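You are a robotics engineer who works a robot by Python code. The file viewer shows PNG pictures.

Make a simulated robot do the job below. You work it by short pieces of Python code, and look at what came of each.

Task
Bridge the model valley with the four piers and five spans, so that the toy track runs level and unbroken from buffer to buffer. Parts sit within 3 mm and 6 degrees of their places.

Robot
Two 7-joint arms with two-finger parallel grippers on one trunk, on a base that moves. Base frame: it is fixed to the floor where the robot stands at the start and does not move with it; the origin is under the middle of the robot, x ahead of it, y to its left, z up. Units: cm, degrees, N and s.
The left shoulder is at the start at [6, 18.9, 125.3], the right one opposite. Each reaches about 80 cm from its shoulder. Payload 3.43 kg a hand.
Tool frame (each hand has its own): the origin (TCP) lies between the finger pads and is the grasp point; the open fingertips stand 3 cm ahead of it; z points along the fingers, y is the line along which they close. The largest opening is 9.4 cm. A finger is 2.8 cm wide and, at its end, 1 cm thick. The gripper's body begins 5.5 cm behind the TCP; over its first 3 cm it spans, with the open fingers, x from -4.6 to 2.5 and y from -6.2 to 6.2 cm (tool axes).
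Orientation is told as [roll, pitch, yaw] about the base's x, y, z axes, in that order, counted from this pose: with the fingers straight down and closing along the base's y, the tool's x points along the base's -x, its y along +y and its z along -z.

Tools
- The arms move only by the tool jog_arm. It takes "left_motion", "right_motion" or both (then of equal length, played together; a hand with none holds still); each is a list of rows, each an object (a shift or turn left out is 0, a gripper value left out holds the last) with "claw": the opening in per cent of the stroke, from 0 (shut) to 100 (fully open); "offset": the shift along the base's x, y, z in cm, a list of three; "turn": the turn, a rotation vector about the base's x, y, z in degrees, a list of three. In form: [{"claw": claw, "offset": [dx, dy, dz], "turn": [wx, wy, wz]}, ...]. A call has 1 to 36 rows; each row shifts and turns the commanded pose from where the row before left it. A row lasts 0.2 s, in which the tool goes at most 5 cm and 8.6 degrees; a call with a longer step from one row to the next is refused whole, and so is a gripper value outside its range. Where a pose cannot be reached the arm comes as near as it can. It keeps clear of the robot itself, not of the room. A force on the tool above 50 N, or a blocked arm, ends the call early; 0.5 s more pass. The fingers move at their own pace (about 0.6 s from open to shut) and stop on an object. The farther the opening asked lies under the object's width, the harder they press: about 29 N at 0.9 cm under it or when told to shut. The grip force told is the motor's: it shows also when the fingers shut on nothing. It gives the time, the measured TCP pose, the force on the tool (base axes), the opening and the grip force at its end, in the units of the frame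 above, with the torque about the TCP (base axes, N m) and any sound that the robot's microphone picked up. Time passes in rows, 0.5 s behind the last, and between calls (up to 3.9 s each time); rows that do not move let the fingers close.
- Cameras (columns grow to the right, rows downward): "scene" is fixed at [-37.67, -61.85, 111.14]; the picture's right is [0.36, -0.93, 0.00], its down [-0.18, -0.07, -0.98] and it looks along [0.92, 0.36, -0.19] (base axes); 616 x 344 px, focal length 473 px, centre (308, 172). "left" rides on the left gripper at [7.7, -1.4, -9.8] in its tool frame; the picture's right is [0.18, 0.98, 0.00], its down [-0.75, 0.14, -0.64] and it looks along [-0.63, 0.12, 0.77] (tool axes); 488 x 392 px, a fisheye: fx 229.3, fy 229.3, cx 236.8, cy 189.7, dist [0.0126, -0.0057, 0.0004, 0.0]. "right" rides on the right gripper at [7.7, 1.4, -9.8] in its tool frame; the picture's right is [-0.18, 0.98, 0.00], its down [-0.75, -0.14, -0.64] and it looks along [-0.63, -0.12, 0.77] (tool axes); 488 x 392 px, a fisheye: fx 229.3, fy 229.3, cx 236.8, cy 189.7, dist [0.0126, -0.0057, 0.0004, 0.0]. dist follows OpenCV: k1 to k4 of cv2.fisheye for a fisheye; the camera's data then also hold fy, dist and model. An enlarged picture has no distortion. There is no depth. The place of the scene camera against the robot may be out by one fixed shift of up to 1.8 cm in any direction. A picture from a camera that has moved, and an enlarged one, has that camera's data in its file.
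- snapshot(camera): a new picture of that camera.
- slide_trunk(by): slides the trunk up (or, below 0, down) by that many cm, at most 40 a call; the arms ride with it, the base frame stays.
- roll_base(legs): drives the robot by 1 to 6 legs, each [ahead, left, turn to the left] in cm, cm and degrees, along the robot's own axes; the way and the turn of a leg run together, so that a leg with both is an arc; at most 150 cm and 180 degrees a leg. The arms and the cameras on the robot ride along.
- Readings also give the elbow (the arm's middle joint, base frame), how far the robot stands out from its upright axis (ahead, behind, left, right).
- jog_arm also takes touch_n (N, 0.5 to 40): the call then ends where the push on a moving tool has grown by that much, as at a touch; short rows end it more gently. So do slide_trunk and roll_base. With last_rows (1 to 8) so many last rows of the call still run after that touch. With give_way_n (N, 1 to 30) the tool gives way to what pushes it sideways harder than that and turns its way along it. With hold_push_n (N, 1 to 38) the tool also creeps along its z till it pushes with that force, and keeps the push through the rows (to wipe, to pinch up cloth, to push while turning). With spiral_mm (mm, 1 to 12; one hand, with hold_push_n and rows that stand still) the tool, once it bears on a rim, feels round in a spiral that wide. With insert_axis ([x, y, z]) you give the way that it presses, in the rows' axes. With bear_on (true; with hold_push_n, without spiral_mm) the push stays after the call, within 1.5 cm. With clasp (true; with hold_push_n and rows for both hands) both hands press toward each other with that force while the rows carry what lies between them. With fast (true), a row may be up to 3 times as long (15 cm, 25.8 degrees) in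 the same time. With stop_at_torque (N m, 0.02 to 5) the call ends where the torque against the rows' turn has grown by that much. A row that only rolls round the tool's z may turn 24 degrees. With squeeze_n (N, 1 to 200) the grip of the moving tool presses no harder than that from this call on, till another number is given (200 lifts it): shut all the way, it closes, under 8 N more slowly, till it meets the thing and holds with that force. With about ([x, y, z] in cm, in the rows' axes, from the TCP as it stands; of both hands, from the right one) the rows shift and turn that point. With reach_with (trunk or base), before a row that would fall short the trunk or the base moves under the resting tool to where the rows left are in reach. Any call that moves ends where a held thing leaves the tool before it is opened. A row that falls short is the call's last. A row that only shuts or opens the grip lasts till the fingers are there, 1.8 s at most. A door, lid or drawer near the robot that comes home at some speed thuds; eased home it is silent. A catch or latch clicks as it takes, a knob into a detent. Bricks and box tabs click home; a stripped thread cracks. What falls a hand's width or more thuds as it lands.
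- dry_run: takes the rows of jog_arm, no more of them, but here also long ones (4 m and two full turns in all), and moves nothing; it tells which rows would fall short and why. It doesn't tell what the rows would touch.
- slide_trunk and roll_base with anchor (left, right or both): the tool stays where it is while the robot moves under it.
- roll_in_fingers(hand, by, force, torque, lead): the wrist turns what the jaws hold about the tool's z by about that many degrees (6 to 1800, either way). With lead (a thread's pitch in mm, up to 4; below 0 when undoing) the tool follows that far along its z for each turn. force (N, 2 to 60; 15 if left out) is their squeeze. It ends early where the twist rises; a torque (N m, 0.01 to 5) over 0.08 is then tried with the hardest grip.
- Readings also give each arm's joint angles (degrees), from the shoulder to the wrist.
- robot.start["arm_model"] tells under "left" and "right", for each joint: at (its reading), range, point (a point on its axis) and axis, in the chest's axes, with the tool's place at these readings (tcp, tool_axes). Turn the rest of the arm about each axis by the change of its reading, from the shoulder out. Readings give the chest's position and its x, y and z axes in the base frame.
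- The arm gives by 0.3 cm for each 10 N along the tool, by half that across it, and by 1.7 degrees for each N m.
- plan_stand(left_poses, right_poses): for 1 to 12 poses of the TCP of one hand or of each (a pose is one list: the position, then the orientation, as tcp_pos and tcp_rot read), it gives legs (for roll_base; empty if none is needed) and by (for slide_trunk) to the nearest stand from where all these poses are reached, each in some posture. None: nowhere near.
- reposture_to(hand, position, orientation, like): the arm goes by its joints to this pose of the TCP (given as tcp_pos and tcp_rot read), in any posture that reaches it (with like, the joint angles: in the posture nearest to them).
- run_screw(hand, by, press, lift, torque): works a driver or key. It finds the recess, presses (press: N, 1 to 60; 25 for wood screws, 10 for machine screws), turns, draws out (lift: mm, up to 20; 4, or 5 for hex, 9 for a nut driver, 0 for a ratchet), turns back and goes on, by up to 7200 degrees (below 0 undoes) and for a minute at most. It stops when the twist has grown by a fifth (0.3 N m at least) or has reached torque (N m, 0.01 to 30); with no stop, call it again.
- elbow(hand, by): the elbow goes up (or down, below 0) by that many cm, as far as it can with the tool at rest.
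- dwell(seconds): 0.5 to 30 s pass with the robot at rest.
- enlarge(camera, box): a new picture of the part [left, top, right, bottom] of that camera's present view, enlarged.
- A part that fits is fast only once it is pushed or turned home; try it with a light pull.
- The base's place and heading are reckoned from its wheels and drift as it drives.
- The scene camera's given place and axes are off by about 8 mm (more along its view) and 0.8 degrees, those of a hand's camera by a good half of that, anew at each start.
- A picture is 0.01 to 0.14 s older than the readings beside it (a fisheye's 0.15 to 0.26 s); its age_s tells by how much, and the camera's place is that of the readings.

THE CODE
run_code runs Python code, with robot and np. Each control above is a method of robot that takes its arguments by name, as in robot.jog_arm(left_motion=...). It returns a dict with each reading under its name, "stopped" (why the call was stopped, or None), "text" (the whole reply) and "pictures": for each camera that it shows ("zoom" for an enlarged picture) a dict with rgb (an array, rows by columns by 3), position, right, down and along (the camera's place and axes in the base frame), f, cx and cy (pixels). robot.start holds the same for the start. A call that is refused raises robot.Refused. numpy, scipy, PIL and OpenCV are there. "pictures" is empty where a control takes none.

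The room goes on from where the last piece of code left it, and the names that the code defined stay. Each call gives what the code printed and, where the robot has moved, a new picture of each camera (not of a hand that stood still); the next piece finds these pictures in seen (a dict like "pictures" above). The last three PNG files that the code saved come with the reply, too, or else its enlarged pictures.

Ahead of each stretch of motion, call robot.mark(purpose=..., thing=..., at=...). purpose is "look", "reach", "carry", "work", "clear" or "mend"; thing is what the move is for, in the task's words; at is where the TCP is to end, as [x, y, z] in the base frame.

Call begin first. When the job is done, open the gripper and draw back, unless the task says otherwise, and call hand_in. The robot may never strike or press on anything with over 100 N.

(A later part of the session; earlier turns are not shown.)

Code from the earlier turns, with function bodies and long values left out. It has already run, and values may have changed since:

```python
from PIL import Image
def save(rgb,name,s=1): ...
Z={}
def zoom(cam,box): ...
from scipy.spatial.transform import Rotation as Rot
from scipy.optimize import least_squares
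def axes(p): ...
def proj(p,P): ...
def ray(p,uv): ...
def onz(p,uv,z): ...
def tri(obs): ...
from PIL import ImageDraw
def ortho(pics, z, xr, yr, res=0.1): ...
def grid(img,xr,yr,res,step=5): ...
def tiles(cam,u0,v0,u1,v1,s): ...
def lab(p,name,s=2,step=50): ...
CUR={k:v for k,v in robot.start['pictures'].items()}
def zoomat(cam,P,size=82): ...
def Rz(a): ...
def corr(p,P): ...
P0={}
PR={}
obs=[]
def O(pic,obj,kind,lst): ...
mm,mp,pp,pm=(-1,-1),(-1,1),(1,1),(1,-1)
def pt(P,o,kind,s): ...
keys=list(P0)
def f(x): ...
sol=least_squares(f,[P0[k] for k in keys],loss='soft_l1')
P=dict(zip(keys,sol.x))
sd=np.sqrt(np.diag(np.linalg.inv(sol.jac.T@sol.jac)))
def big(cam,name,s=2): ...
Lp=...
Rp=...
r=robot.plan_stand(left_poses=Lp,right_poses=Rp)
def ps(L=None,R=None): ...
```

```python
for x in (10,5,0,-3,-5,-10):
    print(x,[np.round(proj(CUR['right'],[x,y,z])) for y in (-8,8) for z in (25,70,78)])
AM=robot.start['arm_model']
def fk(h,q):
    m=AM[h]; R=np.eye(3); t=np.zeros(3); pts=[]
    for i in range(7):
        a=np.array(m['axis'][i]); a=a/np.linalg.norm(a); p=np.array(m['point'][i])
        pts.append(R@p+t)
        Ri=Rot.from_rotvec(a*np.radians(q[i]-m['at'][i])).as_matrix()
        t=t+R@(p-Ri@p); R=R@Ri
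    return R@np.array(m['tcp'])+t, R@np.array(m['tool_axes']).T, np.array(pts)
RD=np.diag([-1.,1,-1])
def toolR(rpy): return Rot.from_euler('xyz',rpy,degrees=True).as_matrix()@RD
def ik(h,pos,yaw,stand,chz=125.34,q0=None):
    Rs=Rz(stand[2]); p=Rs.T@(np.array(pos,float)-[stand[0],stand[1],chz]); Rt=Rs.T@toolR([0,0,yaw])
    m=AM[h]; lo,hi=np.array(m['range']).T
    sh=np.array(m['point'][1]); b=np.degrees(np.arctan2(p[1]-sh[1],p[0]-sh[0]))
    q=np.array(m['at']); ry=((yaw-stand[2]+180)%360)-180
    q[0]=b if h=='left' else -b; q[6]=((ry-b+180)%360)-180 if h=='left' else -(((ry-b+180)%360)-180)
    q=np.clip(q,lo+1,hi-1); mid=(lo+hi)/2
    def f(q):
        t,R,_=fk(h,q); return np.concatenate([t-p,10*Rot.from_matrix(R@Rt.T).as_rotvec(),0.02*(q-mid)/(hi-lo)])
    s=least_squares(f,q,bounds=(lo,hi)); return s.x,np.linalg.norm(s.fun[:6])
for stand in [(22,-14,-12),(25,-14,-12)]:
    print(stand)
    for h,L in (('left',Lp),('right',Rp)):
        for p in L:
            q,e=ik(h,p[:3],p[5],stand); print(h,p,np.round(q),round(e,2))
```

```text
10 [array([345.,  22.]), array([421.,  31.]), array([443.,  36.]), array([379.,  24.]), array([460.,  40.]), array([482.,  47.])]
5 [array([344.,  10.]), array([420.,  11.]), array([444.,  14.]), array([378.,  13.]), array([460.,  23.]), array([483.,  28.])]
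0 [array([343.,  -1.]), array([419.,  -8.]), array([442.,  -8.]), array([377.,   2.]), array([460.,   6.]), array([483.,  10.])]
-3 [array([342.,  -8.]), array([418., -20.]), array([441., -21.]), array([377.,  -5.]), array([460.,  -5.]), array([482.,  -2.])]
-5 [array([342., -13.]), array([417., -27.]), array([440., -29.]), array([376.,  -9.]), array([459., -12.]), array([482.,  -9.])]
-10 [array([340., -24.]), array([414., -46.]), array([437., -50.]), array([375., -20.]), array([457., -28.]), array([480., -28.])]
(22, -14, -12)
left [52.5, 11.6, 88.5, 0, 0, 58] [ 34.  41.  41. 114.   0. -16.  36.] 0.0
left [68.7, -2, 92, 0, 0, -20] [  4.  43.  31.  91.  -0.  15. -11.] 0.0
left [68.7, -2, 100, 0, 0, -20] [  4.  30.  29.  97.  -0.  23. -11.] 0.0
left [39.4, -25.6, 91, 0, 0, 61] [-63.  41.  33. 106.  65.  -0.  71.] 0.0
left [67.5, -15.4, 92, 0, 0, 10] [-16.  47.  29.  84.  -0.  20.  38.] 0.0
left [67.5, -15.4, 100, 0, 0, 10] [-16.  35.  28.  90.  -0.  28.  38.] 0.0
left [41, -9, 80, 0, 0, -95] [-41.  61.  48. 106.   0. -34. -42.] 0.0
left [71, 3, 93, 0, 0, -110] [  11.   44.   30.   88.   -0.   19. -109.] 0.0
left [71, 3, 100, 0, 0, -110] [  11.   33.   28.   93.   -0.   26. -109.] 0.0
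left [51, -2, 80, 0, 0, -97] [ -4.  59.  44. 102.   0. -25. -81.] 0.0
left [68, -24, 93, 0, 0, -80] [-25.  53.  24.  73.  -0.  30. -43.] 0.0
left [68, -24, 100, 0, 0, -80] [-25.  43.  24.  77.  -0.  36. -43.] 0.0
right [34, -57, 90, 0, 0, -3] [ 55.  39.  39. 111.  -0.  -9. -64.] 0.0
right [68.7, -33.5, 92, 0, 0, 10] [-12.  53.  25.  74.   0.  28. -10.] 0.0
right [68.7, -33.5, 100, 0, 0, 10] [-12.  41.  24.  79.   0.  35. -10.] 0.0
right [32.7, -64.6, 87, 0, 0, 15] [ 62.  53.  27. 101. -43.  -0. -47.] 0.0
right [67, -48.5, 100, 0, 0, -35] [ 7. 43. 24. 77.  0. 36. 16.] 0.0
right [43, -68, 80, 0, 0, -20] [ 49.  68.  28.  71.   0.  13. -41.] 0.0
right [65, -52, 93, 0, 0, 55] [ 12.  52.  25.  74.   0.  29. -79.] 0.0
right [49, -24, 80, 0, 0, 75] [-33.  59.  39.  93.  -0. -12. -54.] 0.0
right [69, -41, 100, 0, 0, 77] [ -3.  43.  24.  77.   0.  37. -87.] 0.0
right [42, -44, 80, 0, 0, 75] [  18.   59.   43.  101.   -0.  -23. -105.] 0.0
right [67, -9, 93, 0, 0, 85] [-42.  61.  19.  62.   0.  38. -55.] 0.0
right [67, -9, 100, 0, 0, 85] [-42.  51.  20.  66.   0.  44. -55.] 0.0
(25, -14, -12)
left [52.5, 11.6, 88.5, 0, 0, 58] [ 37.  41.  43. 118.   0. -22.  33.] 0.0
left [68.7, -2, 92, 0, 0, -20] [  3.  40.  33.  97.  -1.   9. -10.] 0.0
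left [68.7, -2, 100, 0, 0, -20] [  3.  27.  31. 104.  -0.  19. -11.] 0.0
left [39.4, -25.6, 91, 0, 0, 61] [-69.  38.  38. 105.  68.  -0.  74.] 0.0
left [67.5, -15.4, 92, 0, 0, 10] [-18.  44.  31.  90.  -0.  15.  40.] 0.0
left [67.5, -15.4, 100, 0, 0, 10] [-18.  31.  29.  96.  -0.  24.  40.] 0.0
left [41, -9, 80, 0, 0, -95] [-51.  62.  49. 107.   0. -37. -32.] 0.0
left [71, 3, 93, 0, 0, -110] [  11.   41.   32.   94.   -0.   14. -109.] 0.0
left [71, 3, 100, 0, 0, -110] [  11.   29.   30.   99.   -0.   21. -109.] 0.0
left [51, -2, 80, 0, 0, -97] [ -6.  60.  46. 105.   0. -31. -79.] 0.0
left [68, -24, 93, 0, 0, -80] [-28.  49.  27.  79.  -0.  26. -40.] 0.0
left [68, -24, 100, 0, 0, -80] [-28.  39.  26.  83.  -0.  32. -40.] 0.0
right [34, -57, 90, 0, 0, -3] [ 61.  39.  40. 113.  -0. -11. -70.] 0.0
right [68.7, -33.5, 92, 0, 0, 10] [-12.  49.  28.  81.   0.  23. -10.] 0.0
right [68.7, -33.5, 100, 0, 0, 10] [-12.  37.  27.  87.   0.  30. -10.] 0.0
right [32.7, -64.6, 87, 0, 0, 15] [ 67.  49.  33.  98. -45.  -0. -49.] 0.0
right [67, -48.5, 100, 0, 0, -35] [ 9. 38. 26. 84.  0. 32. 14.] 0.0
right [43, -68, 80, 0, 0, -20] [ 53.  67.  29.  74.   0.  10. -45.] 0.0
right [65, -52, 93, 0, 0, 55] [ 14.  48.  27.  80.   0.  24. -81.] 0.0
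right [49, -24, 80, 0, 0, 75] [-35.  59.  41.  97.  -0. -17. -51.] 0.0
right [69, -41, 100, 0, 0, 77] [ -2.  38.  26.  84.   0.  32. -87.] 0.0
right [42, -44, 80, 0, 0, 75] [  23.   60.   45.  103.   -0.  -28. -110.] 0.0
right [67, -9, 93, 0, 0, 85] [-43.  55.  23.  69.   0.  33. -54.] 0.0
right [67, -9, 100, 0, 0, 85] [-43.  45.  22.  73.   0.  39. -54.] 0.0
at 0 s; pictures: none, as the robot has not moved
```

```python
src=r'''
import numpy as np, cv2
from scipy.ndimage import map_coordinates, gaussian_filter
class Rec(dict):
    def __init__(s,*a): super().__init__(*a); s.used=set()
    def __getitem__(s,k): s.used.add(k); return dict.__getitem__(s,k)
def seg(a,b,n,m=0.12):
    a=np.array(a,float);b=np.array(b,float); t=np.linspace(m,1-m,n)[:,None]
    return np.hstack([a+(b-a)*t,np.tile(b-a,(n,1))])
def rect(x0,x1,y0,y1,z,nx=7,ny=6):
    return [seg((x0,y0,z),(x1,y0,z),nx),seg((x1,y0,z),(x1,y1,z),ny),seg((x1,y1,z),(x0,y1,z),nx),seg((x0,y1,z),(x0,y0,z),ny)]
def circ(c,r,n=12):
    a=np.arange(n)*2*np.pi/n; o=np.zeros(n)
    return np.stack([c[0]+r*np.cos(a),c[1]+r*np.sin(a),c[2]+o,-np.sin(a),np.cos(a),o],1)
def prism(poly,z0,z1):
    poly=np.array(poly,float); c=poly.mean(0); N=[];D=[]
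    for i in range(len(poly)):
        e=poly[(i+1)%len(poly)]-poly[i]; n=np.array([e[1],-e[0]]); n/=np.linalg.norm(n)
        if n@(poly[i]-c)<0:n=-n
        N.append([n[0],n[1],0]);D.append(n@poly[i])
    N+=[[0,0,1],[0,0,-1]];D+=[z1,-z0]
    return np.array(N,float),np.array(D,float)
def box(x0,x1,y0,y1,z0,z1): return prism([(x0,y0),(x1,y0),(x1,y1),(x0,y1)],z0,z1)
def cyl(c,r,z0,z1,n=16): return prism([(c[0]+r*np.cos(a),c[1]+r*np.sin(a)) for a in np.arange(n)*2*np.pi/n],z0,z1)
def sil(c,r,z0,z1,cam,n):
    d=np.array(cam[:2])-c; L=max(np.linalg.norm(d),r*1.01); a=np.arctan2(d[1],d[0]); b=np.arccos(r/L)
    return [seg((c[0]+r*np.cos(a+s*b),c[1]+r*np.sin(a+s*b),z0),(c[0]+r*np.cos(a+s*b),c[1]+r*np.sin(a+s*b),z1),n,0.08) for s in(-1,1)]
def capE(P,H,pegs,cam):
    cl,cw,ct,ri,rw,rh=P['cl'],P['cw'],P['ct'],P['ri'],P['rw'],P['rh']
    E=rect(-cl,cl,-cw,cw,H,8,9)+rect(-cl,cl,-cw,cw,H-ct,8,6)
    for s in(-1,1):
        E+=[seg((s*ri,-rw,H),(s*ri,rw,H),5),seg((s*cl,-rw,H+rh),(s*cl,rw,H+rh),5)]
        for t in(-1,1): E+=[seg((s*cl,t*cw,H-ct),(s*cl,t*cw,H),2,.35),seg((s*ri,t*rw,H),(s*cl,t*rw,H),2,.35)]
    for t in pegs: E+=[circ((0,t*P['pd'],H),P['pr'],12)]
    return E
def capS(P,H,pegs):
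    cl,cw,ct,ri,rw,rh=P['cl'],P['cw'],P['ct'],P['ri'],P['rw'],P['rh']
    return [box(-cl,cl,-cw,cw,H-ct,H),box(ri,cl,-rw,rw,H,H+rh),box(-cl,-ri,-rw,rw,H,H+rh)]+[cyl((0,t*P['pd']),P['pr'],H,H+0.5,12) for t in pegs]
def spt(P,n,s,x,z):
    k=P[n+'.k']/100 if n+'.k' in P else 0.
    s=np.asarray(s,float); x=np.asarray(x,float)+0*s; s=s+0*x; z=z+0*s
    if abs(k)<1e-9: return np.stack([x,s,z],-1)
    a=k*s; return np.stack([(1-np.cos(a))/k+x*np.cos(a),np.sin(a)/k-x*np.sin(a),z],-1)
def sline(P,n,s0,x0,s1,x1,z,cnt,m=0.1):
    t=np.linspace(m,1-m,cnt); a=spt(P,n,s0+(s1-s0)*t,x0+(x1-x0)*t,z); t=t+1e-3; b=spt(P,n,s0+(s1-s0)*t,x0+(x1-x0)*t,z)
    return np.hstack([a,b-a])
NS=dict(M=5,G=8,Sh=3,C1=8,C2=6)
def edges(P,kind,n,cam):
    if kind=='pier':
        H=P[n+'.h']; bl,bw,bt=P['bl'],P['bw'],P['bt']
        E=rect(-bl,bl,-bw,bw,bt,9,8)+rect(-bl,bl,-bw,bw,0,9,8)+capE(P,H,(-1,1),cam)+sil(np.zeros(2),P['cr'],bt,H-P['ct'],cam,10)+[circ((0,0,bt),P['cr'],20)]
        for s in(-1,1):
            for t in(-1,1): E+=[seg((s*bl,t*bw,0),(s*bl,t*bw,bt),2,.35)]
    elif kind=='sock':
        l,w=P['sl'],P['sw']; E=rect(-l,l,-w,w,0,16,12)+rect(-l,l,-w,w,-P['sd'],10,8)
    elif kind=='abut':
        sg=1 if n=='AL' else -1   # the stub lies on the sg*y side
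        cl,cw,ct,al=P['cl'],P['cw'],P['ct'],P['al']; ri,rw,rh=P['ri'],P['rw'],P['rh']
        E=rect(-cl,cl,-sg*cw,sg*al,0,10,14)+rect(-cl,cl,-sg*cw,sg*al,-ct,10,14)+[circ((0,-sg*P['pd'],0),P['pr'],12)]
        for s in(-1,1):
            E+=[seg((s*ri,-rw,0),(s*ri,rw,0),5),seg((s*cl,-rw,rh),(s*cl,rw,rh),5),seg((s*cl,-sg*cw,-ct),(s*cl,-sg*cw,0),3,.3),seg((s*cl,sg*al,-ct),(s*cl,sg*al,0),3,.3)]
            E+=[seg((s*P['w'],sg*.1,P['wh']),(s*P['w'],sg*5,P['wh']),8),seg((s*(P['w']-P['wt']),sg*.1,P['wh']),(s*(P['w']-P['wt']),sg*5,P['wh']),8),seg((s*(P['w']-P['wt']),sg*.1,P['dt']),(s*(P['w']-P['wt']),sg*5,P['dt']),8)]
            E+=[seg((s*P['tl'],-sg*P['tw'],-7),(s*P['tl'],-sg*P['tw'],-1),8)]
        E+=[seg((-1.8,sg*P['ag'],P['dt']),(1.8,sg*P['ag'],P['dt']),6),seg((-1.8,sg*P['ag'],0),(1.8,sg*P['ag'],0),6)]
    elif kind=='span':
        h=P[n+'.L']/2; w,wt,wh,dt=P['w'],P['wt'],P['wh'],P['dt']; E=[]; c=dict(M=10,G=16,Sh=8,C1=16,C2=12)[n]
        for s in(-1,1):
            E+=[sline(P,n,-h,s*w,h,s*w,wh,c,.05),sline(P,n,-h,s*(w-wt),h,s*(w-wt),wh,c,.05),sline(P,n,-h,s*w,h,s*w,0,c,.05),sline(P,n,-h,s*(w-wt),h,s*(w-wt),dt,c,.05)]
            E+=[sline(P,n,s*h,-w+wt,s*h,w-wt,dt,7),sline(P,n,s*h,-w,s*h,w,0,7),circ(spt(P,n,s*(h-P['he']),0,dt),P['hr'],16)]
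        for i in range(NS[n]):
            s0=(i-(NS[n]-1)/2)*P[n+'.p']
            if n in('C1','C2'):
                c0=spt(P,n,s0,0,dt); k=P[n+'.k']/100; a=k*s0; tx=np.array([np.cos(a),-np.sin(a),0]); ty=np.array([np.sin(a),np.cos(a),0])
                for s in(-1,1): E+=[seg(c0-1.3*tx+s*P['zw']*ty,c0+1.3*tx+s*P['zw']*ty,3),seg(c0+s*P['zl']*tx-.1*ty,c0+s*P['zl']*tx+.1*ty,1,.5)]
            else:
                for s in(-1,1): E+=[sline(P,n,s0+s*P['zw'],-1.3,s0+s*P['zw'],1.3,dt,3),sline(P,n,s0-.1,s*P['zl'],s0+.1,s*P['zl'],dt,1,.5)]
    elif kind=='board':
        E=[seg((0,-P['Bl'],0),(0,P['Bl'],0),60,.01)]
    return np.vstack(E)
def solids(P,kind,n):
    if kind=='pier':
        H=P[n+'.h']; return [box(-P['bl'],P['bl'],-P['bw'],P['bw'],0,P['bt']),cyl((0,0),P['cr'],P['bt'],H-P['ct'],24)]+capS(P,H,(-1,1))
    if kind=='sock':
        l,w=P['sl'],P['sw']; return [box(l,l+2,-w-2,w+2,-1,0),box(-l-2,-l,-w-2,w+2,-1,0),box(-l-1,l+1,w,w+2,-1,0),box(-l-1,l+1,-w-2,-w,-1,0)]
    if kind=='abut':
        sg=1 if n=='AL' else -1; o=lambda a,b:sorted((sg*a,sg*b)); w,wt=P['w'],P['wt']
        return capS(P,0,(-sg,))+[box(-P['cl'],P['cl'],*o(0,P['al']),-P['ct'],0),box(-P['tl'],P['tl'],*o(-P['tw'],P['al']-.2),-10,-P['ct']),box(-w,w,*o(P['ag'],P['al']-.3),0,P['dt']),box(w-wt,w,*o(P['ag'],P['al']-.3),0,P['wh']),box(-w,-w+wt,*o(P['ag'],P['al']-.3),0,P['wh']),box(-2,2,*o(P['al']-1.2,P['al']-.3),0,3.0)]
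    if kind=='span':
        h=P[n+'.L']/2; w,wt,wh,dt=P['w'],P['wt'],P['wh'],P['dt']; S=[]; ss=np.linspace(-h,h,11 if n+'.k' in P else 2)
        for a,b in zip(ss[:-1],ss[1:]):
            for x0,x1,z in((-w,w,dt),(w-wt,w,wh),(-w,-w+wt,wh)):
                S.append(prism(spt(P,n,[a,b,b,a],[x0,x0,x1,x1],0)[:,:2],0,z))
        if n=='G': S+=[box(w-.35,w+.35,-6.7,6.7,-.1,3.5),box(-w-.35,-w+.35,-6.7,6.7,-.1,3.5)]
        return S
    return []
def hidden(X,cam,S,shr=0.025):
    hid=np.zeros(len(X),bool); d=cam-X
    for N,D in S:
        a=X@N.T-(D-shr); b=d@N.T
        with np.errstate(divide='ignore',invalid='ignore'): t=-a/b
        t0=np.where(b<0,t,0).max(1); t1=np.where(b>0,t,1).min(1)
        hid|=(np.maximum(t0,0)<np.minimum(t1,1))
    return hid
'''
open('mdl.py','w').write(src); exec(src)
src2=r'''
# objects: key -> dict(kind,n,mode); mode 'table','free','hand:<side>','sock'
def opose(P,key,p=None):
    o=OBJ[key]; m=o['mode']
    if m=='table': return Rz(P[key+'.a']),np.array([P[key+'.x'],P[key+'.y'],P['T']])
    if m=='top': return Rz(P[key+'.a']),np.array([P[key+'.x'],P[key+'.y'],P['top']])
    if m=='sock': return Rz(P[key+'.a']),np.array([P[key+'.x'],P[key+'.y'],P['top']-P[o['pier']+'.h']+P['sd']])
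    R=Rz(P[key+'.a'])@Rot.from_rotvec(np.radians([P[key+'.u'],P[key+'.v'],0])).as_matrix(); t=np.array([P[key+'.x'],P[key+'.y'],P[key+'.z']])
    if m=='free': return R,t
    Rt,tt=handpose(P,p,m[5:])      # hand frame: tool frame turned so that it equals base axes at rpy 0
    return Rt@R,tt+Rt@t
def drift(P,p):
    e=p['epoch']
    if e==EPOCH[0] or p['cam']=='scene' and e==-1: return np.eye(3),np.zeros(3)
    return Rz(P['e%d.a'%e]),np.array([P['e%d.x'%e],P['e%d.y'%e],0])
def shotd(P,p,side):
    s='h%d%s'%(p['shot'],side[0])
    if s+'.t0' not in P: return np.eye(3),np.zeros(3)
    return Rot.from_rotvec(np.radians([P[s+'.r%d'%i] for i in range(3)])).as_matrix(),np.array([P[s+'.t%d'%i] for i in range(3)])
def handpose(P,p,side):
    pos,rpy,_=p['hands'][side]; R=Rot.from_euler('xyz',rpy,degrees=True).as_matrix(); dR,dt=shotd(P,p,side); Re,te=drift(P,p)
    return Re@dR@R,Re@(np.array(pos)+dt)+te
def camof(P,p):
    q=corr(p,P)
    if p['cam']=='scene': return q
    pos=np.array(p['hands'][p['cam']][0]); dR,dt=shotd(P,p,p['cam']); Re,te=drift(P,p)
    q['position']=Re@(pos+dt+dR@(q['position']-pos))+te
    for k in('right','down','along'): q[k]=Re@dR@q[k]
    return q
def gripS(wd):
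    h=wd/2
    return [box(-1.55,1.55,h+.05,h+1.7,-3.15,1),box(-1.55,1.55,-h-1.7,-h-.05,-3.15,1),box(-1.7,1.7,h,h+2.4,-1,6),box(-1.7,1.7,-h-2.4,-h,-1,6),box(-2.8,4.8,-6.5,6.5,5.2,9)]
def block(P,p,key,idx=None):
    o=OBJ[key]; c=camof(P,p); R,t=opose(P,key,p); E=edges(P,o['kind'],o['n'],R.T@(c['position']-t))
    if idx is not None: E=E[idx]
    X=E[:,:3]@R.T+t
    return c,X,E[:,3:]@R.T
def visible(P,p,key):
    c,X,T=block(P,p,key); uv=proj(c,X); h,w=p['rgb'].shape[:2]
    ok=(uv[:,0]>4)&(uv[:,1]>4)&(uv[:,0]<w-4)&(uv[:,1]<h-4)&((X-c['position'])@c['along']>1)
    if not ok.any(): return ok,uv,None,None
    for k in p['objs']:
        R,t=opose(P,k,p); i=np.where(ok)[0]
        if len(i)==0: break
        own=(k==key)
        ok[i]&=~hidden((X[i]-t)@R,R.T@(c['position']-t),solids(P,OBJ[k]['kind'],OBJ[k]['n']),0.025 if own or OBJ[k]['kind']=='sock' else p.get('marg',-0.04))
    for side in('left','right'):
        R,t=handpose(P,p,side); i=np.where(ok)[0]
        if len(i): ok[i]&=~hidden((X[i]-t)@R,R.T@(c['position']-t),gripS(p['hands'][side][2]),0)
    T=T/np.linalg.norm(T,axis=1,keepdims=True); d=proj(c,X+0.01*T)-uv; L=np.linalg.norm(d,axis=1); d/=np.maximum(L,1e-9)[:,None]
    sc=p['f']/np.maximum((X-c['position'])@c['along'],1) if p.get('model')!='fisheye' else p['f']/np.linalg.norm(X-c['position'],axis=1)
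    ok&=L>0.0025*sc
    return ok,uv,np.stack([-d[:,1],d[:,0]],1),sc
def measure(P,p,key,rng):
    ok,uv,nr,sc=visible(P,p,key)
    if ok.sum()<4: return None
    if 'sm' not in p: p['sm']=np.stack([gaussian_filter(np.sqrt(p['rgb'][...,i].astype(float)+4)*20,0.8) for i in range(3)],-1)
    i=np.where(ok)[0]; uv,nr,sc=uv[i],nr[i],sc[i]; W=np.maximum(rng*sc,2.0); n=int(np.ceil(W.max()))+2
    s=np.arange(-n,n+.01,.5); tg=np.stack([nr[:,1],-nr[:,0]],1); prof=0
    for a in(-1.5,0,1.5):
        q=uv[:,None]+nr[:,None]*s[None,:,None]+a*tg[:,None]-0.5
        prof=prof+np.stack([map_coordinates(p['sm'][...,c],[q[...,1],q[...,0]],order=1,mode='nearest') for c in range(3)],-1)/3
    g=np.zeros(prof.shape[:2]); g[:,2:-2]=np.linalg.norm(prof[:,4:]-prof[:,:-4],axis=-1)/2
    pk=np.zeros_like(g,bool); pk[:,1:-1]=(g[:,1:-1]>=g[:,:-2])&(g[:,1:-1]>g[:,2:])
    score=np.where(pk&(np.abs(s)[None]<=W[:,None])&(g>3.5),np.sqrt(g)*np.exp(-0.5*(s[None]/(0.6*W[:,None]))**2),0)
    j=score.argmax(1); r=np.arange(len(j)); good=score[r,j]>0; j=np.clip(j,1,len(s)-2)
    a,b,c=g[r,j-1],g[r,j],g[r,j+1]; off=s[j]+0.5*np.clip(0.5*(a-c)/np.minimum(a-2*b+c,-1e-6),-.5,.5)
    sig=np.hypot(0.6,0.025*sc)*np.sqrt(1+(8/np.maximum(b,1))**2)
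    if good.sum()<4: return None
    return dict(p=p,key=key,idx=i[good],uv=(uv+nr*off[:,None])[good],nr=nr[good],sig=sig[good],sc=sc[good])
def bres(P,m):
    c,X,_=block(P,m['p'],m['key'],m['idx']); return ((proj(c,X)-m['uv'])*m['nr']).sum(1)/m['sig']
def solve(P,M,free,iters=3,extra=None):
    free=list(free); ix={k:i for i,k in enumerate(free)}
    for it in range(iters):
        H=np.zeros((len(free),)*2); g=np.zeros(len(free)); Q=Rec(P)
        for m in M:
            Q.used=set(); r=bres(Q,m); ks=[k for k in Q.used if k in ix]
            if not ks: continue
            J=np.zeros((len(r),len(ks)))
            for a,k in enumerate(ks):
                v=P[k]; P[k]=v+1e-3; J[:,a]=(bres(P,m)-r)/1e-3; P[k]=v
            w=0.3/(1+(r/1.5)**2); ii=[ix[k] for k in ks]
            H[np.ix_(ii,ii)]+=J.T@(J*w[:,None]); g[ii]+=J.T@(w*r)
        for fn in (extra or []):
            Q.used=set(); r=np.atleast_1d(fn(Q)); ks=[k for k in Q.used if k in ix]
            J=np.zeros((len(r),len(ks)))
            for a,k in enumerate(ks):
                v=P[k]; P[k]=v+1e-3; J[:,a]=(np.atleast_1d(fn(P))-r)/1e-3; P[k]=v
            ii=[ix[k] for k in ks]; H[np.ix_(ii,ii)]+=J.T@J; g[ii]+=J.T@r
        for k in free:
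            mu,s=PR.get(k,(P[k],3.)); H[ix[k],ix[k]]+=1/s**2; g[ix[k]]+=(P[k]-mu)/s**2
        dx=-np.linalg.solve(H,g)
        for k in free: P[k]+=dx[ix[k]]
    return dict(zip(free,np.sqrt(np.diag(np.linalg.inv(H)))))
def meas(P,pics,rng,keys=None):
    M=[measure(P,p,k,rng) for p in pics for k in p['objs'] if (keys is None or k in keys) and k not in p.get('skip',())]
    return [m for m in M if m]
def draw(P,p,name,s=2,M=None):
    im=Image.fromarray(p['rgb'].astype(np.uint8)).resize((p['rgb'].shape[1]*s,p['rgb'].shape[0]*s),Image.LANCZOS); d=ImageDraw.Draw(im)
    for k in p['objs']:
        ok,uv,nr,sc=visible(P,p,k)
        for i in np.where(ok)[0]:
            t=np.array([nr[i,1],-nr[i,0]])*1.5; d.line([tuple((uv[i]-t)*s),tuple((uv[i]+t)*s)],fill=(255,0,255) if OBJ[k]['kind']!='sock' else (255,0,0),width=1)
    if name: im.save(name)
    return im
def show(P,ks,sd=None): print(' '.join('%s=%.2f'%(k,P[k])+('(%.2f)'%sd[k] if sd and k in sd else '') for k in ks))
'''
open('fit.py','w').write(src2); exec(src2)
P.update(dict(ri=2.25,rw=1.2,rh=.7,pd=1.05,pr=.3,cr=1.3,sd=.6,al=5.6,tl=2.75,tw=1.7,ag=.05,w=2.1,wt=.25,wh=1.3,dt=.35,he=1.0,hr=.42,zw=.3,zl=1.65))
EPOCH=[0]
OBJ={}
for n in 'ABCD': OBJ[n]=dict(kind='pier',n=n,mode='table')
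for n,pr in zip(['S1','S2','S3','S4'],'ABCD'): OBJ[n]=dict(kind='sock',n=n,mode='sock',pier=pr)
for n in ('AL','AR'): OBJ[n]=dict(kind='abut',n=n,mode='top')
def hands(r): return {s:(np.array(r[s+'_tcp_pos'],float),np.array(r[s+'_tcp_rot'],float),r[s+'_gripper_width']) for s in('left','right')}
H0=hands(robot.start)
def tag(p,cam,shot,H,objs): p.update(cam=cam,shot=shot,epoch=EPOCH[0],hands=H,objs=objs); return p
OB0=['A','B','C','D','S1','S2','S3','S4','AL','AR','M','G','Sh','C1','C2']
for k in Z: tag(Z[k],Z[k]['cam'],0,H0,OB0)
def oz(k,uv,z): return onz(camof(P,Z[k]),np.array(uv,float)/2,z)
z=P['T']+.35
holes=dict(M=oz('lG',[(118,169),(512,290)],z),G=oz('lG',[(224,585),(790,759)],z),C2=oz('rC2',[(143,481),(744,549)],z),Sh=np.array([oz('s6',(790,472),z),oz('rCD',(276,800),z)]),C1=np.array([oz('s5',(923,537),z),oz('l1',(165,556),z)]))
for k,h in holes.items(): print(k,h,np.linalg.norm(h[1]-h[0]),np.degrees(np.arctan2(*(h[1]-h[0])[[1,0]]))-90)
S=['AL','S1','S2','S3','S4','AR']
for a,b in zip(S[:-1],S[1:]):
    d=np.array([P[a+'.x']-P[b+'.x'],P[a+'.y']-P[b+'.y']]); print(a,b,np.linalg.norm(d),np.degrees(np.arctan2(d[1],d[0]))-90,P[b+'.a']-P[a+'.a'])
```

```text
Traceback (most recent call last):
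  File "code15", line 226, in <module>
    for k in Z: tag(Z[k],Z[k]['cam'],0,H0,OB0)
                         ~~~~^^^^^^^
KeyError: 'cam'
at 0 s; pictures: none, as the robot has not moved
```

```python
Z['s7']['cam']='scene'
for k in Z: tag(Z[k],Z[k]['cam'],0,H0,OB0)
def oz(k,uv,z): return onz(camof(P,Z[k]),np.array(uv,float)/2,z)
z=P['T']+.35
holes=dict(M=oz('lG',[(118,169),(512,290)],z),G=oz('lG',[(224,585),(790,759)],z),C2=oz('rC2',[(143,481),(744,549)],z),Sh=np.array([oz('s6',(790,472),z),oz('rCD',(276,800),z)]),C1=np.array([oz('s5',(923,537),z),oz('l1',(165,556),z)]))
for k,h in holes.items(): print(k,h,np.linalg.norm(h[1]-h[0]),np.degrees(np.arctan2(*(h[1]-h[0])[[1,0]]))-90)
S=['AL','S1','S2','S3','S4','AR']
for a,b in zip(S[:-1],S[1:]):
    d=np.array([P[a+'.x']-P[b+'.x'],P[a+'.y']-P[b+'.y']]); print(a,b,np.linalg.norm(d),np.degrees(np.arctan2(d[1],d[0]))-90,P[b+'.a']-P[a+'.a'])
# span details
print('M corners top',oz('lG',[(82,68),(582,222),(529,406),(52,264)],P['T']+1.3))
print('M stripes',oz('lG',[(174,107),(202,113),(176,267),(148,260),(466,199),(493,205),(454,351),(427,344)],z))
print('G stripes',oz('lG',[(269,663),(246,657),(734,803),(712,797)],z))
print('C2 stripes',oz('rC2',[(201,425),(241,425),(227,557),(191,557),(702,472),(737,481),(652,608),(622,600)],z))
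print('Sh stripes',oz('rCD',[(199,752),(367,789),(371,766),(203,729),(213,686),(386,722)],z))
```

```text
M [[ 40.6  -14.4   77.15]
 [ 41.55  -5.21  77.15]] 9.238951251210521 -5.8617797263470095
G [[ 50.01 -11.11  77.15]
 [ 52.13   4.43  77.15]] 15.683244587061688 -7.781469748830489
C2 [[ 40.39 -49.73  77.15]
 [ 43.94 -39.02  77.15]] 11.286164617311716 -18.347511152478333
Sh [[ 40.04 -66.68  77.15]
 [ 45.52 -69.49  77.15]] 6.158692424971423 -117.09629727050563
C1 [[ 46.2  -30.93  77.15]
 [ 50.03 -17.56  77.15]] 13.902026422109202 -16.014370676140246
AL S1 11.463260656977237 -20.64635293145301 0.7328504345859166
S1 S2 13.321143531370916 -5.152586945921641 29.879537119620394
S2 S3 18.176868154433002 3.8977977688054892 0.4307776957220888
S3 S4 15.12628475822146 -5.982053024832766 -45.503899050077315
S4 AR 8.44903143709976 -34.965791752613576 0.6202059678751013
M corners top [[ 38.47 -15.16  78.1 ]
 [ 39.55  -3.99  78.1 ]
 [ 43.78  -4.38  78.1 ]
 [ 42.62 -15.62  78.1 ]]
M stripes [[ 39.1  -13.26  77.15]
 [ 39.11 -12.65  77.15]
 [ 42.47 -12.95  77.15]
 [ 42.43 -13.6   77.15]
 [ 39.8   -6.6   77.15]
 [ 39.81  -5.98  77.15]
 [ 43.16  -6.31  77.15]
 [ 43.12  -6.96  77.15]]
G stripes [[ 51.94  -9.74  77.15]
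 [ 51.88 -10.35  77.15]
 [ 53.72   3.28  77.15]
 [ 53.65   2.64  77.15]]
C2 stripes [[ 39.35 -48.61  77.15]
 [ 39.48 -47.91  77.15]
 [ 42.39 -48.37  77.15]
 [ 42.27 -49.02  77.15]
 [ 42.02 -39.83  77.15]
 [ 42.34 -39.21  77.15]
 [ 45.05 -40.65  77.15]
 [ 44.75 -41.2   77.15]]
Sh stripes [[ 44.   -70.59  77.15]
 [ 45.56 -67.61  77.15]
 [ 44.98 -67.36  77.15]
 [ 43.43 -70.31  77.15]
 [ 42.4  -69.76  77.15]
 [ 43.91 -66.74  77.15]]
at 0 s; pictures: none, as the robot has not moved
```

```python
P['pd']=1.1;P['he']=1.05;P['w']=2.15;P['zw']=.32;P['zl']=1.68
for n,k,pitch in (('M',0,1.67),('G',0,1.87),('Sh',0,1.45),('C1',-4.8,1.62),('C2',3.91,1.7)):
    h=holes[n]; ch=np.linalg.norm(h[1]-h[0]); a=np.degrees(np.arctan2(*(h[1]-h[0])[[1,0]]))-90
    arc=ch if k==0 else 2*np.arcsin(ch*abs(k)/200)/(abs(k)/100)
    P[n+'.L']=arc+2*P['he']; P[n+'.a']=a; P[n+'.p']=pitch
    if k: P[n+'.k']=k
    c=h.mean(0)-Rz(a)@[spt(P,n,arc/2,0,0)[0],0,0]; P[n+'.x'],P[n+'.y']=c[:2]
    OBJ[n]=dict(kind='span',n=n,mode='table')
P['Sh.p']=1.8
def addz(name,cam,X,size): Z[name]=tag(zoomat(cam,X,size),cam,0,H0,OB0)
addz('lC1','left',[49,-23,77],70); addz('rMG','right',[46,-6,78],60); addz('rA','right',[52,12,82],44); addz('lC2','left',[42,-44,77],56)
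addz('sC2','scene',[42,-44,77],57); addz('sMG','scene',[46,-6,78],57); addz('sS3','scene',[68,-40,81],57); addz('sS12','scene',[68,-8,80],57); addz('sSh','scene',[43,-68,77],57); addz('rAL','right',[73,9,86],50)
PICS=[Z[k] for k in ['lB','rCD','lCD','lS12','lAb','lS4','lG','lA','rC2','s1','s2','s3','s4','s5','s6','lC1','rMG','rA','lC2','sC2','sMG','sS3','sS12','sSh','rAL']]
for n in 'ABCD': PR.pop(n+'.h',None)
CAMK=[c+'.%s%d'%(t,i) for c in('left','right','scene') for t in 'tr' for i in range(3)]
def pk(*objs): 
    out=[]
    for o in objs:
        out+=[o+'.'+k for k in ('xya' if OBJ[o]['mode'] in('table','top','sock') else 'xyzauv')]
    return out
DIM=['T','top','cl','cw','ct','bl','bw','bt','sl','sw','sd','ri','rw','rh','pd','pr','cr','al','tl','tw','ag','w','wt','wh','dt','he','hr','zw','zl']+[n+'.h' for n in 'ABCD']+[n+'.'+k for n in NS for k in 'Lp']+['C1.k','C2.k']
for k,v in zip(('S3.x','S3.y'),(68.9,-33.2)): P[k]=v
ims=[draw(P,Z[k],None,1) for k in ['lB','rCD','lG','lC1','rC2','lS4']]
def sheet(ims,name,nc=3):
    w=max(i.width for i in ims);h=max(i.height for i in ims); S=Image.new('RGB',(w*nc,h*((len(ims)+nc-1)//nc)))
    for j,i in enumerate(ims): S.paste(i,((j%nc)*w,(j//nc)*h))
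    S.save(name)
sheet(ims,'a.png'); sheet([draw(P,Z[k],None,1) for k in ['s1','s2','sS3','s5','s6','sMG']],'b.png',2)
```

```text
at 0 s; pictures: a.png, b.png
```

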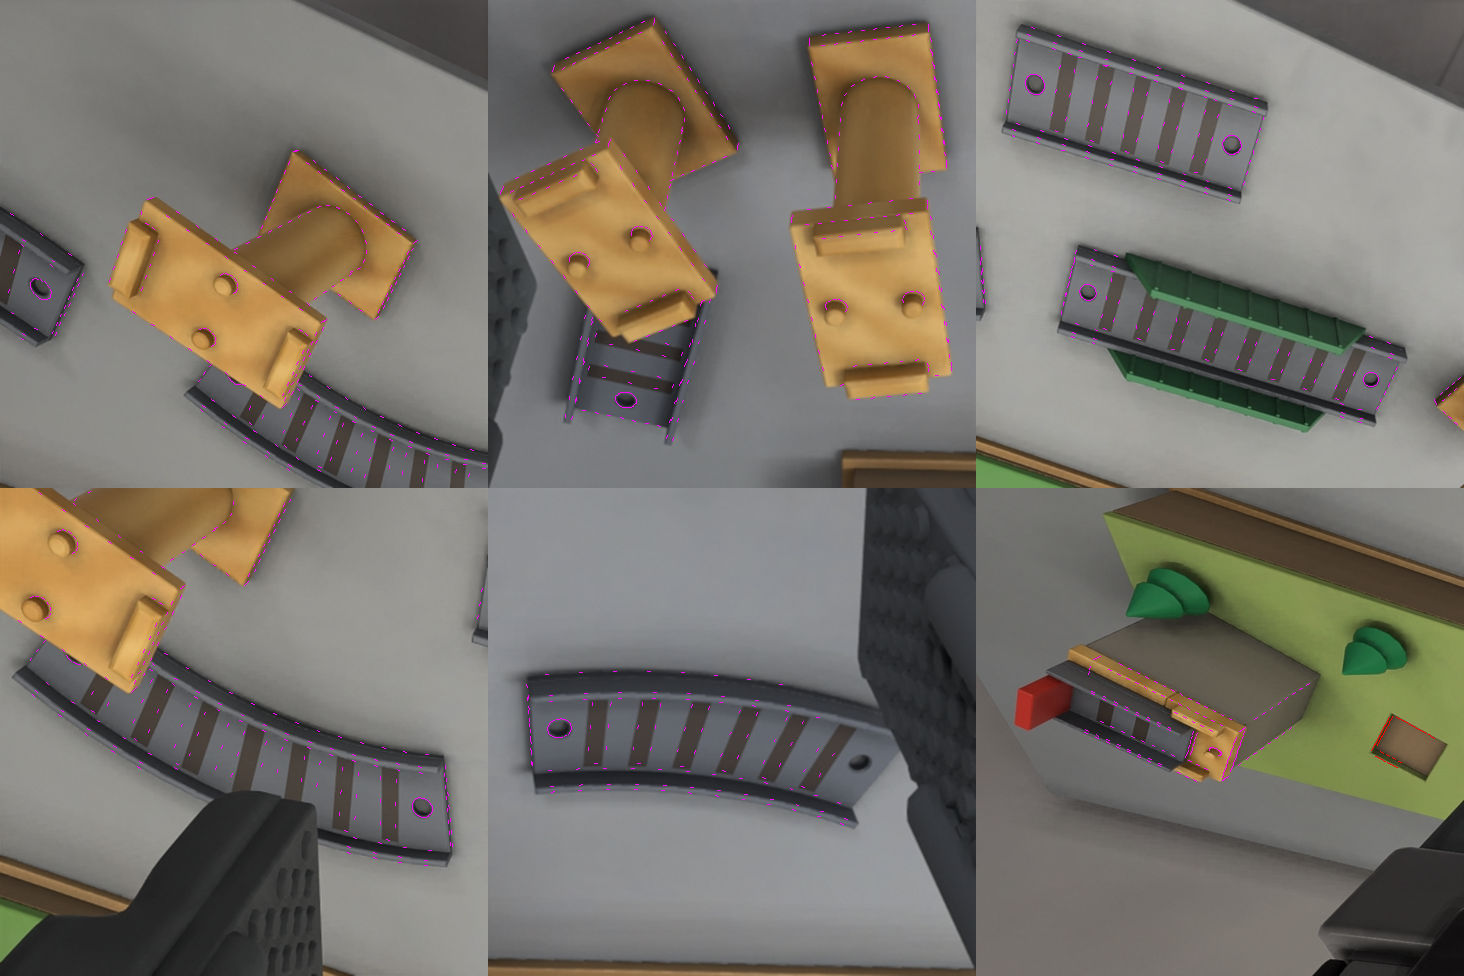

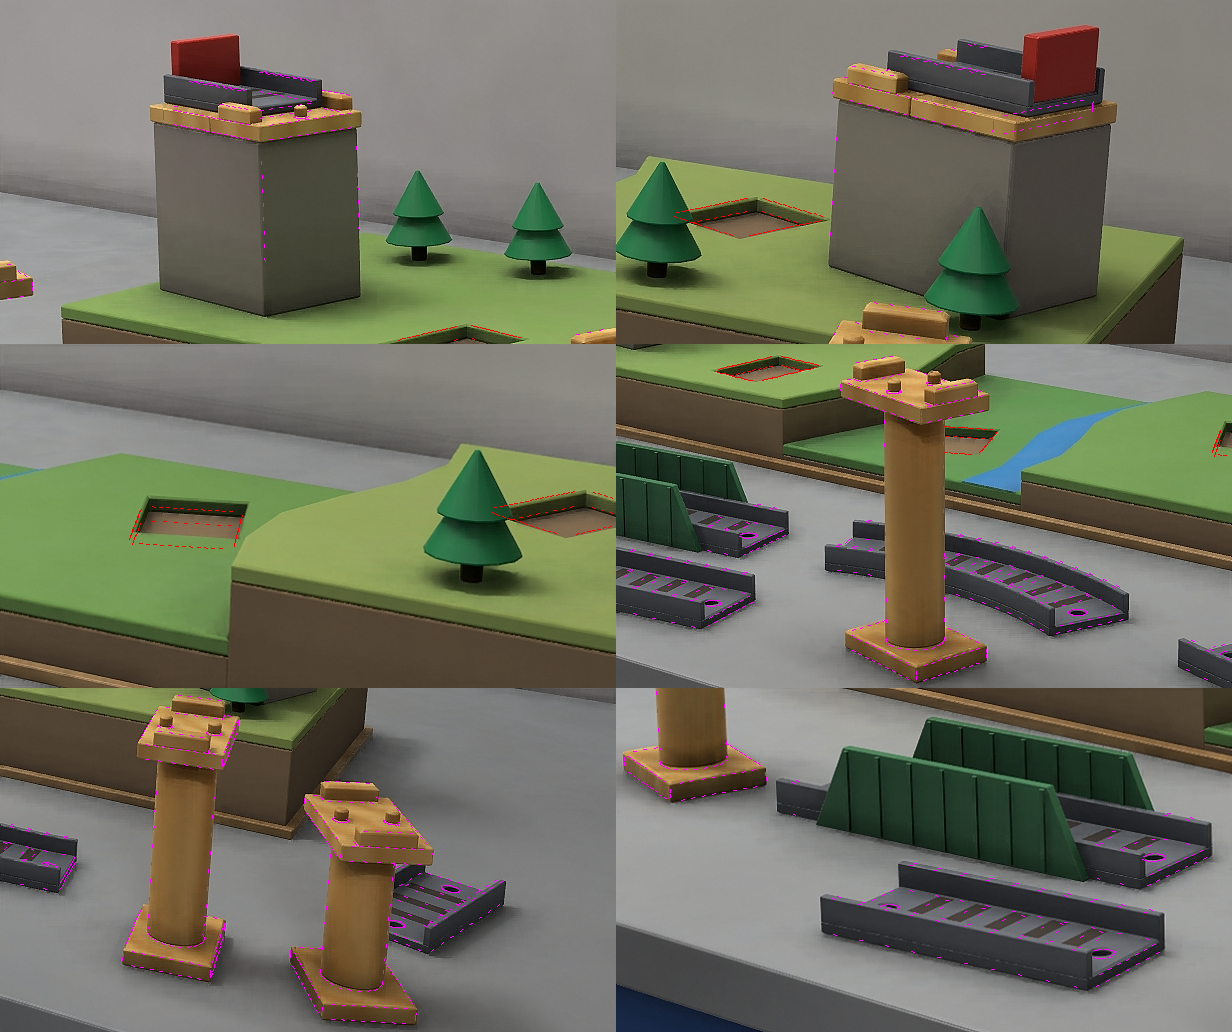

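```python
NS['C1']=7;P['C1.p']=1.88;P['al']=6.6
c=camof(P,Z['s3']); zz=opose(P,'S3')[1][2]
q=onz(c,np.array([(1014,330),(1152,340),(1140,387),(995,378)])/2,zz); print(q); P['S3.x'],P['S3.y']=q.mean(0)[:2]
import time
t0=time.time()
FREE=CAMK+pk(*OB0)+DIM
for rng in (0.3,0.2,0.14,0.1):
    M=meas(P,PICS,rng); sd=solve(P,M,FREE,2)
    r=np.concatenate([bres(P,m) for m in M]); print(rng,len(M),len(r),np.median(np.abs(r)),time.time()-t0)
show(P,FREE,sd)
sheet([draw(P,Z[k],None,1) for k in ['lB','rCD','lG','lC1','rC2','lS12']],'a.png'); sheet([draw(P,Z[k],None,1) for k in ['s1','s2','sS3','s5','s6','sMG']],'b.png',2)
```

```text
[[ 72.71 -30.5   79.61]
 [ 73.25 -34.67  79.61]
 [ 68.2  -35.58  79.61]
 [ 67.46 -31.43  79.61]]
0.3 74 5784 0.5205525020237285 7.906805038452148
0.2 76 5855 0.44360553336174885 14.876056909561157
0.14 75 5848 0.4285653662588016 21.321833610534668
0.1 76 5807 0.4134701335540127 28.033904314041138
left.t0=-0.08(0.25) left.t1=-0.02(0.23) left.t2=0.24(0.21) left.r0=-0.06(0.04) left.r1=-0.71(0.13) left.r2=-0.25(0.15) right.t0=0.01(0.26) right.t1=0.02(0.22) right.t2=-0.22(0.21) right.r0=-0.07(0.04) right.r1=-0.06(0.13) right.r2=-0.28(0.15) scene.t0=-0.44(0.31) scene.t1=-0.11(0.27) scene.t2=-0.40(0.48) scene.r0=-0.01(0.03) scene.r1=-0.77(0.19) scene.r2=-0.51(0.04) A.x=52.53(0.35) A.y=11.55(0.38) A.a=58.66(0.25) B.x=39.40(0.25) B.y=-25.68(0.22) B.a=61.53(0.26) C.x=33.96(0.25) C.y=-56.84(0.28) C.a=-3.03(0.26) D.x=32.70(0.25) D.y=-64.60(0.32) D.a=15.71(0.27) S1.x=68.64(0.42) S1.y=-2.14(0.33) S1.a=-20.01(0.47) S2.x=67.47(0.41) S2.y=-15.37(0.28) S2.a=9.98(0.44) S3.x=70.55(0.43) S3.y=-32.95(0.27) S3.a=10.06(0.41) S4.x=67.09(0.41) S4.y=-48.48(0.29) S4.a=-35.28(0.62) AL.x=72.62(0.46) AL.y=8.65(0.39) AL.a=-20.20(0.37) AR.x=62.31(0.38) AR.y=-55.42(0.31) AR.a=-35.09(0.34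) M.x=41.07(0.27) M.y=-9.84(0.26) M.a=-5.96(0.22) G.x=51.06(0.32) G.y=-3.37(0.30) G.a=-7.79(0.21) Sh.x=42.82(0.30) Sh.y=-68.03(0.35) Sh.a=-117.50(0.26) C1.x=49.23(0.30) C1.y=-24.63(0.23) C1.a=-16.10(0.21) C2.x=41.56(0.26) C2.y=-44.23(0.24) C2.a=-18.21(0.21) T=76.90(0.38) top=90.21(0.31) cl=2.97(0.02) cw=1.86(0.01) ct=0.73(0.01) bl=2.67(0.02) bw=1.97(0.01) bt=0.78(0.01) sl=2.69(0.02) sw=2.04(0.02) sd=0.59(0.01) ri=2.29(0.02) rw=1.18(0.01) rh=0.58(0.01) pd=1.09(0.01) pr=0.28(0.01) cr=1.32(0.01) al=6.60(0.06) tl=2.85(0.03) tw=1.64(0.03) ag=0.09(0.02) w=2.17(0.02) wt=0.26(0.01) wh=1.32(0.01) dt=0.44(0.01) he=1.04(0.01) hr=0.34(0.01) zw=0.34(0.01) zl=1.71(0.02) A.h=9.64(0.07) B.h=12.43(0.09) C.h=11.04(0.08) D.h=8.27(0.06) M.L=11.39(0.08) M.p=1.66(0.01) G.L=17.84(0.13) G.p=1.87(0.01) Sh.L=8.28(0.07) Sh.p=1.88(0.03) C1.L=16.28(0.12) C1.p=1.93(0.01) C2.L=13.36(0.10) C2.p=1.74(0.01) C1.k=-4.82(0.07) C2.k=3.81(0.07)
at 0 s; pictures: a.png, b.png
```

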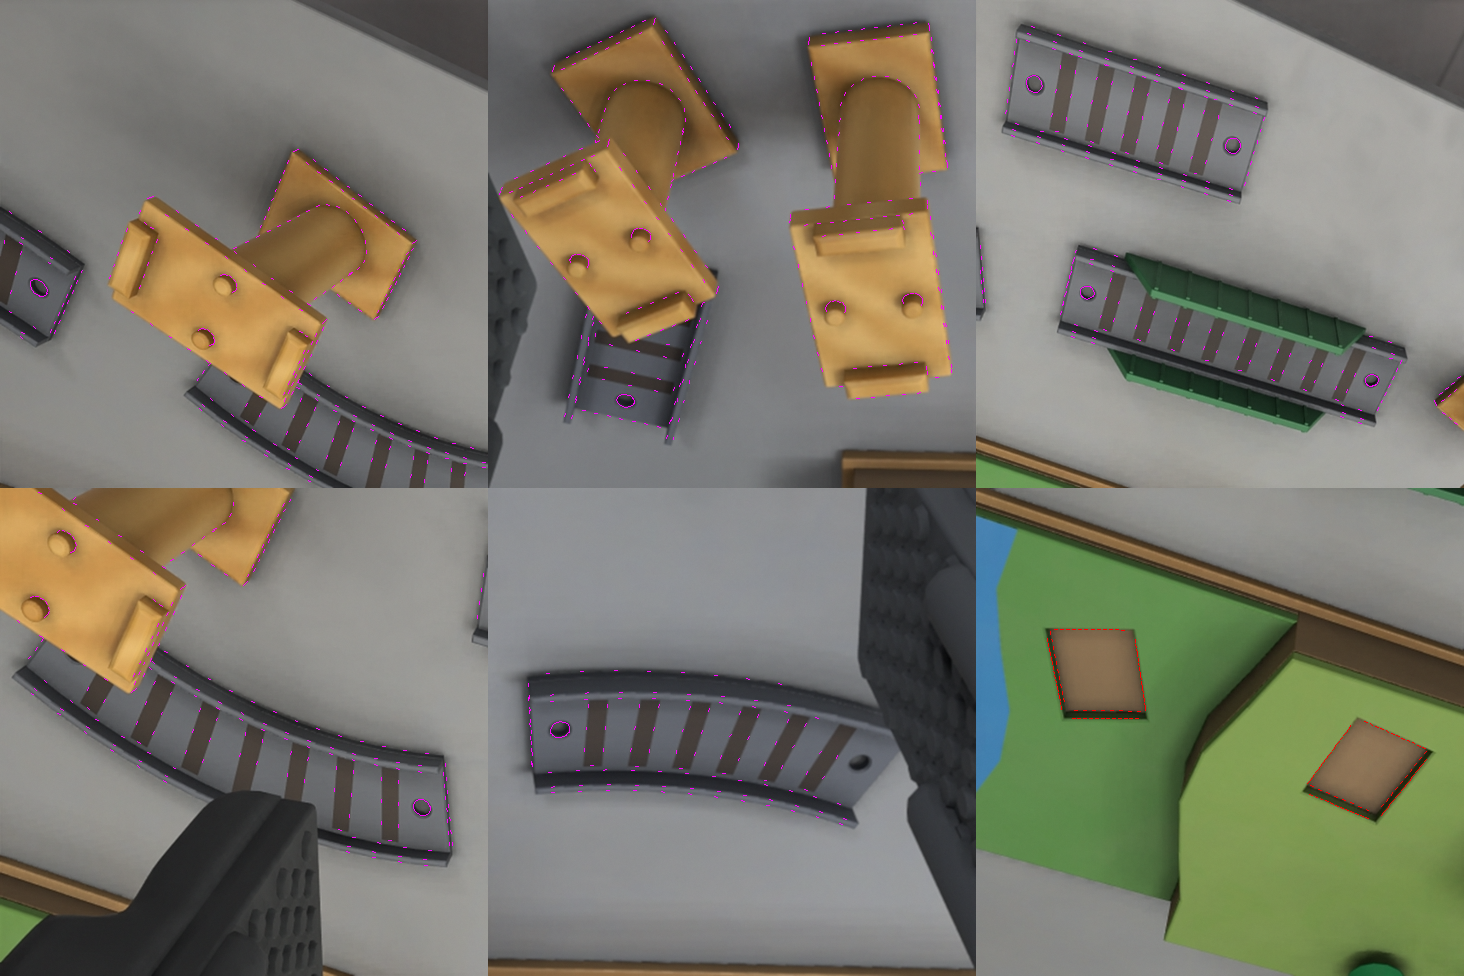

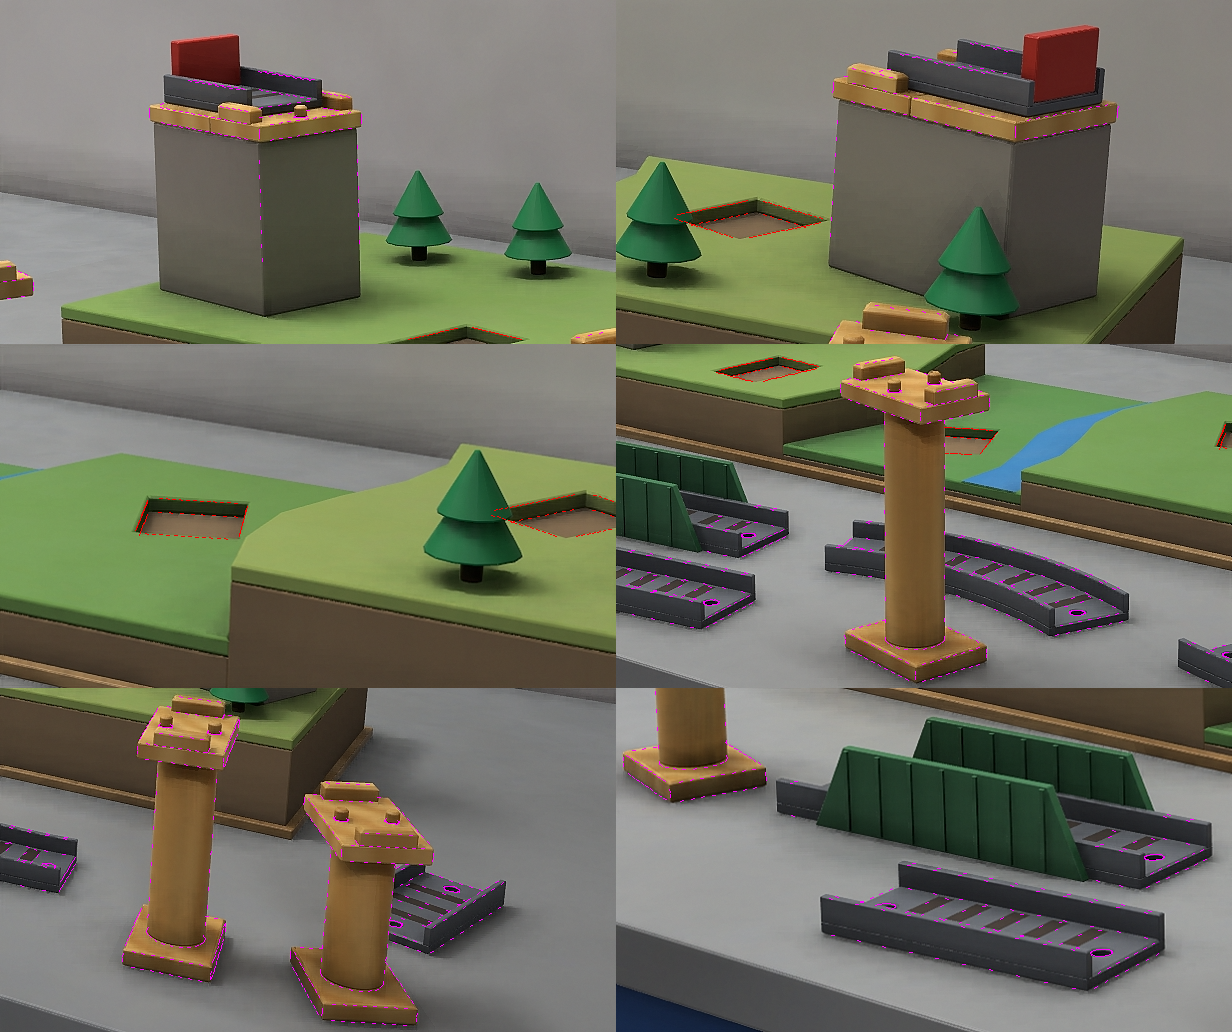

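```python
def slot(P,a,b,n):
    # span pose on supports a (left) and b (right)
    pa=opose(P,a); pb=opose(P,b)
    A=pa[1]+pa[0]@[0,-P['pd'],0]; B=pb[1]+pb[0]@[0,P['pd'],0]; d=A-B
    yaw=np.degrees(np.arctan2(d[1],d[0]))-90; hs=P[n+'.L']/2-P['he']
    c=(A+B)/2-Rz(yaw)@[spt(P,n,hs,0,0)[0],0,0]
    return c[0],c[1],yaw,np.hypot(d[0],d[1])-2*spt(P,n,hs,0,0)[1]
SL=dict(M=('AL','S1'),C2=('S1','S2'),G=('S2','S3'),C1=('S3','S4'),Sh=('S4','AR'))
for n,(a,b) in SL.items(): print(n,np.array(slot(P,a,b,n)))
plan={'left':[],'right':[]}
for h,n,s in(('left','B','S2'),('left','A','S1'),('right','C','S3'),('right','D','S4')):
    z=P['T']+P[n+'.h']
    plan[h]+=[(n,[P[n+'.x'],P[n+'.y'],z+dz,P[n+'.a']]) for dz in(0,10)]+[(s,[P[s+'.x'],P[s+'.y'],90+dz,P[s+'.a']]) for dz in(0,10)]
for h,n,o in(('left','M',-90),('left','G',-90),('right','C2',90),('right','C1',90),('right','Sh',90)):
    x,y,a,_=slot(P,*SL[n],n)
    plan[h]+=[(n,[P[n+'.x'],P[n+'.y'],80+dz,P[n+'.a']+o]) for dz in(0,18)]+[(n+'>',[x,y,93+dz,a+o]) for dz in(0,7)]
def teststand(st):
    bad=[]
    for h in plan:
        for n,(x,y,z,a) in plan[h]:
            q=Rz(0.2)@Rz(-st[2])@[x-st[0],y-st[1],z]+[-.35,0,0]
            r=robot.plan_stand(**{h+'_poses':[[*map(float,q),0,0,float(a-st[2])]]})
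            if r['legs']!=[] or r['by']!=0: bad.append((h,n,round(z),r['legs'],r['by']))
    return bad
for st in [(22,-14,-12),(20,-14,-12),(22,-17,-12)]: print(st,teststand(st))
```

```text
M [ 70.63   3.25 -20.34   0.  ]
C2 [67.17 -8.68 -5.02 -0.02]
G [ 69.01 -24.16   9.92  -0.1 ]
C1 [ 70.41 -41.07 -12.54  -0.04]
Sh [ 64.7  -51.95 -34.42   0.04]
(22, -14, -12) [('left', 'B', 89, [], 10.0), ('left', 'B', 99, [[-7.5, 0.0, 0.0]], 0.0), ('left', 'M', 98, [[-7.5, 0.0, 0.0]], 0.0), ('right', 'S3', 90, [[0.0, 7.5, 0.0]], 0.0), ('right', 'S3', 100, [], -10.0), ('right', 'C2>', 93, [[7.5, 0.0, 0.0]], 0.0), ('right', 'C2>', 100, [[7.5, 0.0, 0.0]], 10.0), ('right', 'C1', 80, [[7.5, -7.5, 0.0]], 0.0), ('right', 'C1', 98, [[0.0, -7.5, 0.0]], 0.0), ('right', 'C1>', 93, [], -10.0)]
(20, -14, -12) [('left', 'B', 99, [], 10.0), ('left', 'M', 98, [[-7.5, 0.0, 0.0]], 0.0), ('left', 'G>', 93, [], -10.0), ('right', 'S3', 90, [[0.0, 0.0, 15.0]], 0.0), ('right', 'S3', 100, [[0.0, 7.5, 0.0]], 0.0), ('right', 'S4', 90, [], -10.0), ('right', 'C2>', 93, [[7.5, 0.0, 0.0]], 0.0), ('right', 'C2>', 100, [[15.0, 0.0, 0.0]], 10.0), ('right', 'C1', 80, [[7.5, -7.5, 0.0]], 0.0), ('right', 'C1', 98, [[0.0, -7.5, 0.0]], 0.0), ('right', 'C1>', 93, [[7.5, 0.0, 0.0]], 0.0), ('right', 'C1>', 100, [[7.5, 0.0, 0.0]], 0.0)]
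(22, -17, -12) [('left', 'B', 89, [[-7.5, 0.0, 0.0]], 0.0), ('left', 'B', 99, [[-7.5, 0.0, 0.0]], 0.0), ('left', 'M', 98, [[-7.5, 0.0, 0.0]], 0.0), ('right', 'S3', 90, [[0.0, 7.5, 0.0]], 0.0), ('right', 'S3', 100, [[0.0, 7.5, 0.0]], 0.0), ('right', 'C2>', 93, [[7.5, 0.0, 0.0]], 0.0), ('right', 'C2>', 100, [[15.0, 0.0, 0.0]], 0.0), ('right', 'C1', 80, [[7.5, 0.0, 0.0]], 0.0), ('right', 'C1', 98, [], -10.0)]
at 0 s; pictures: scene
```

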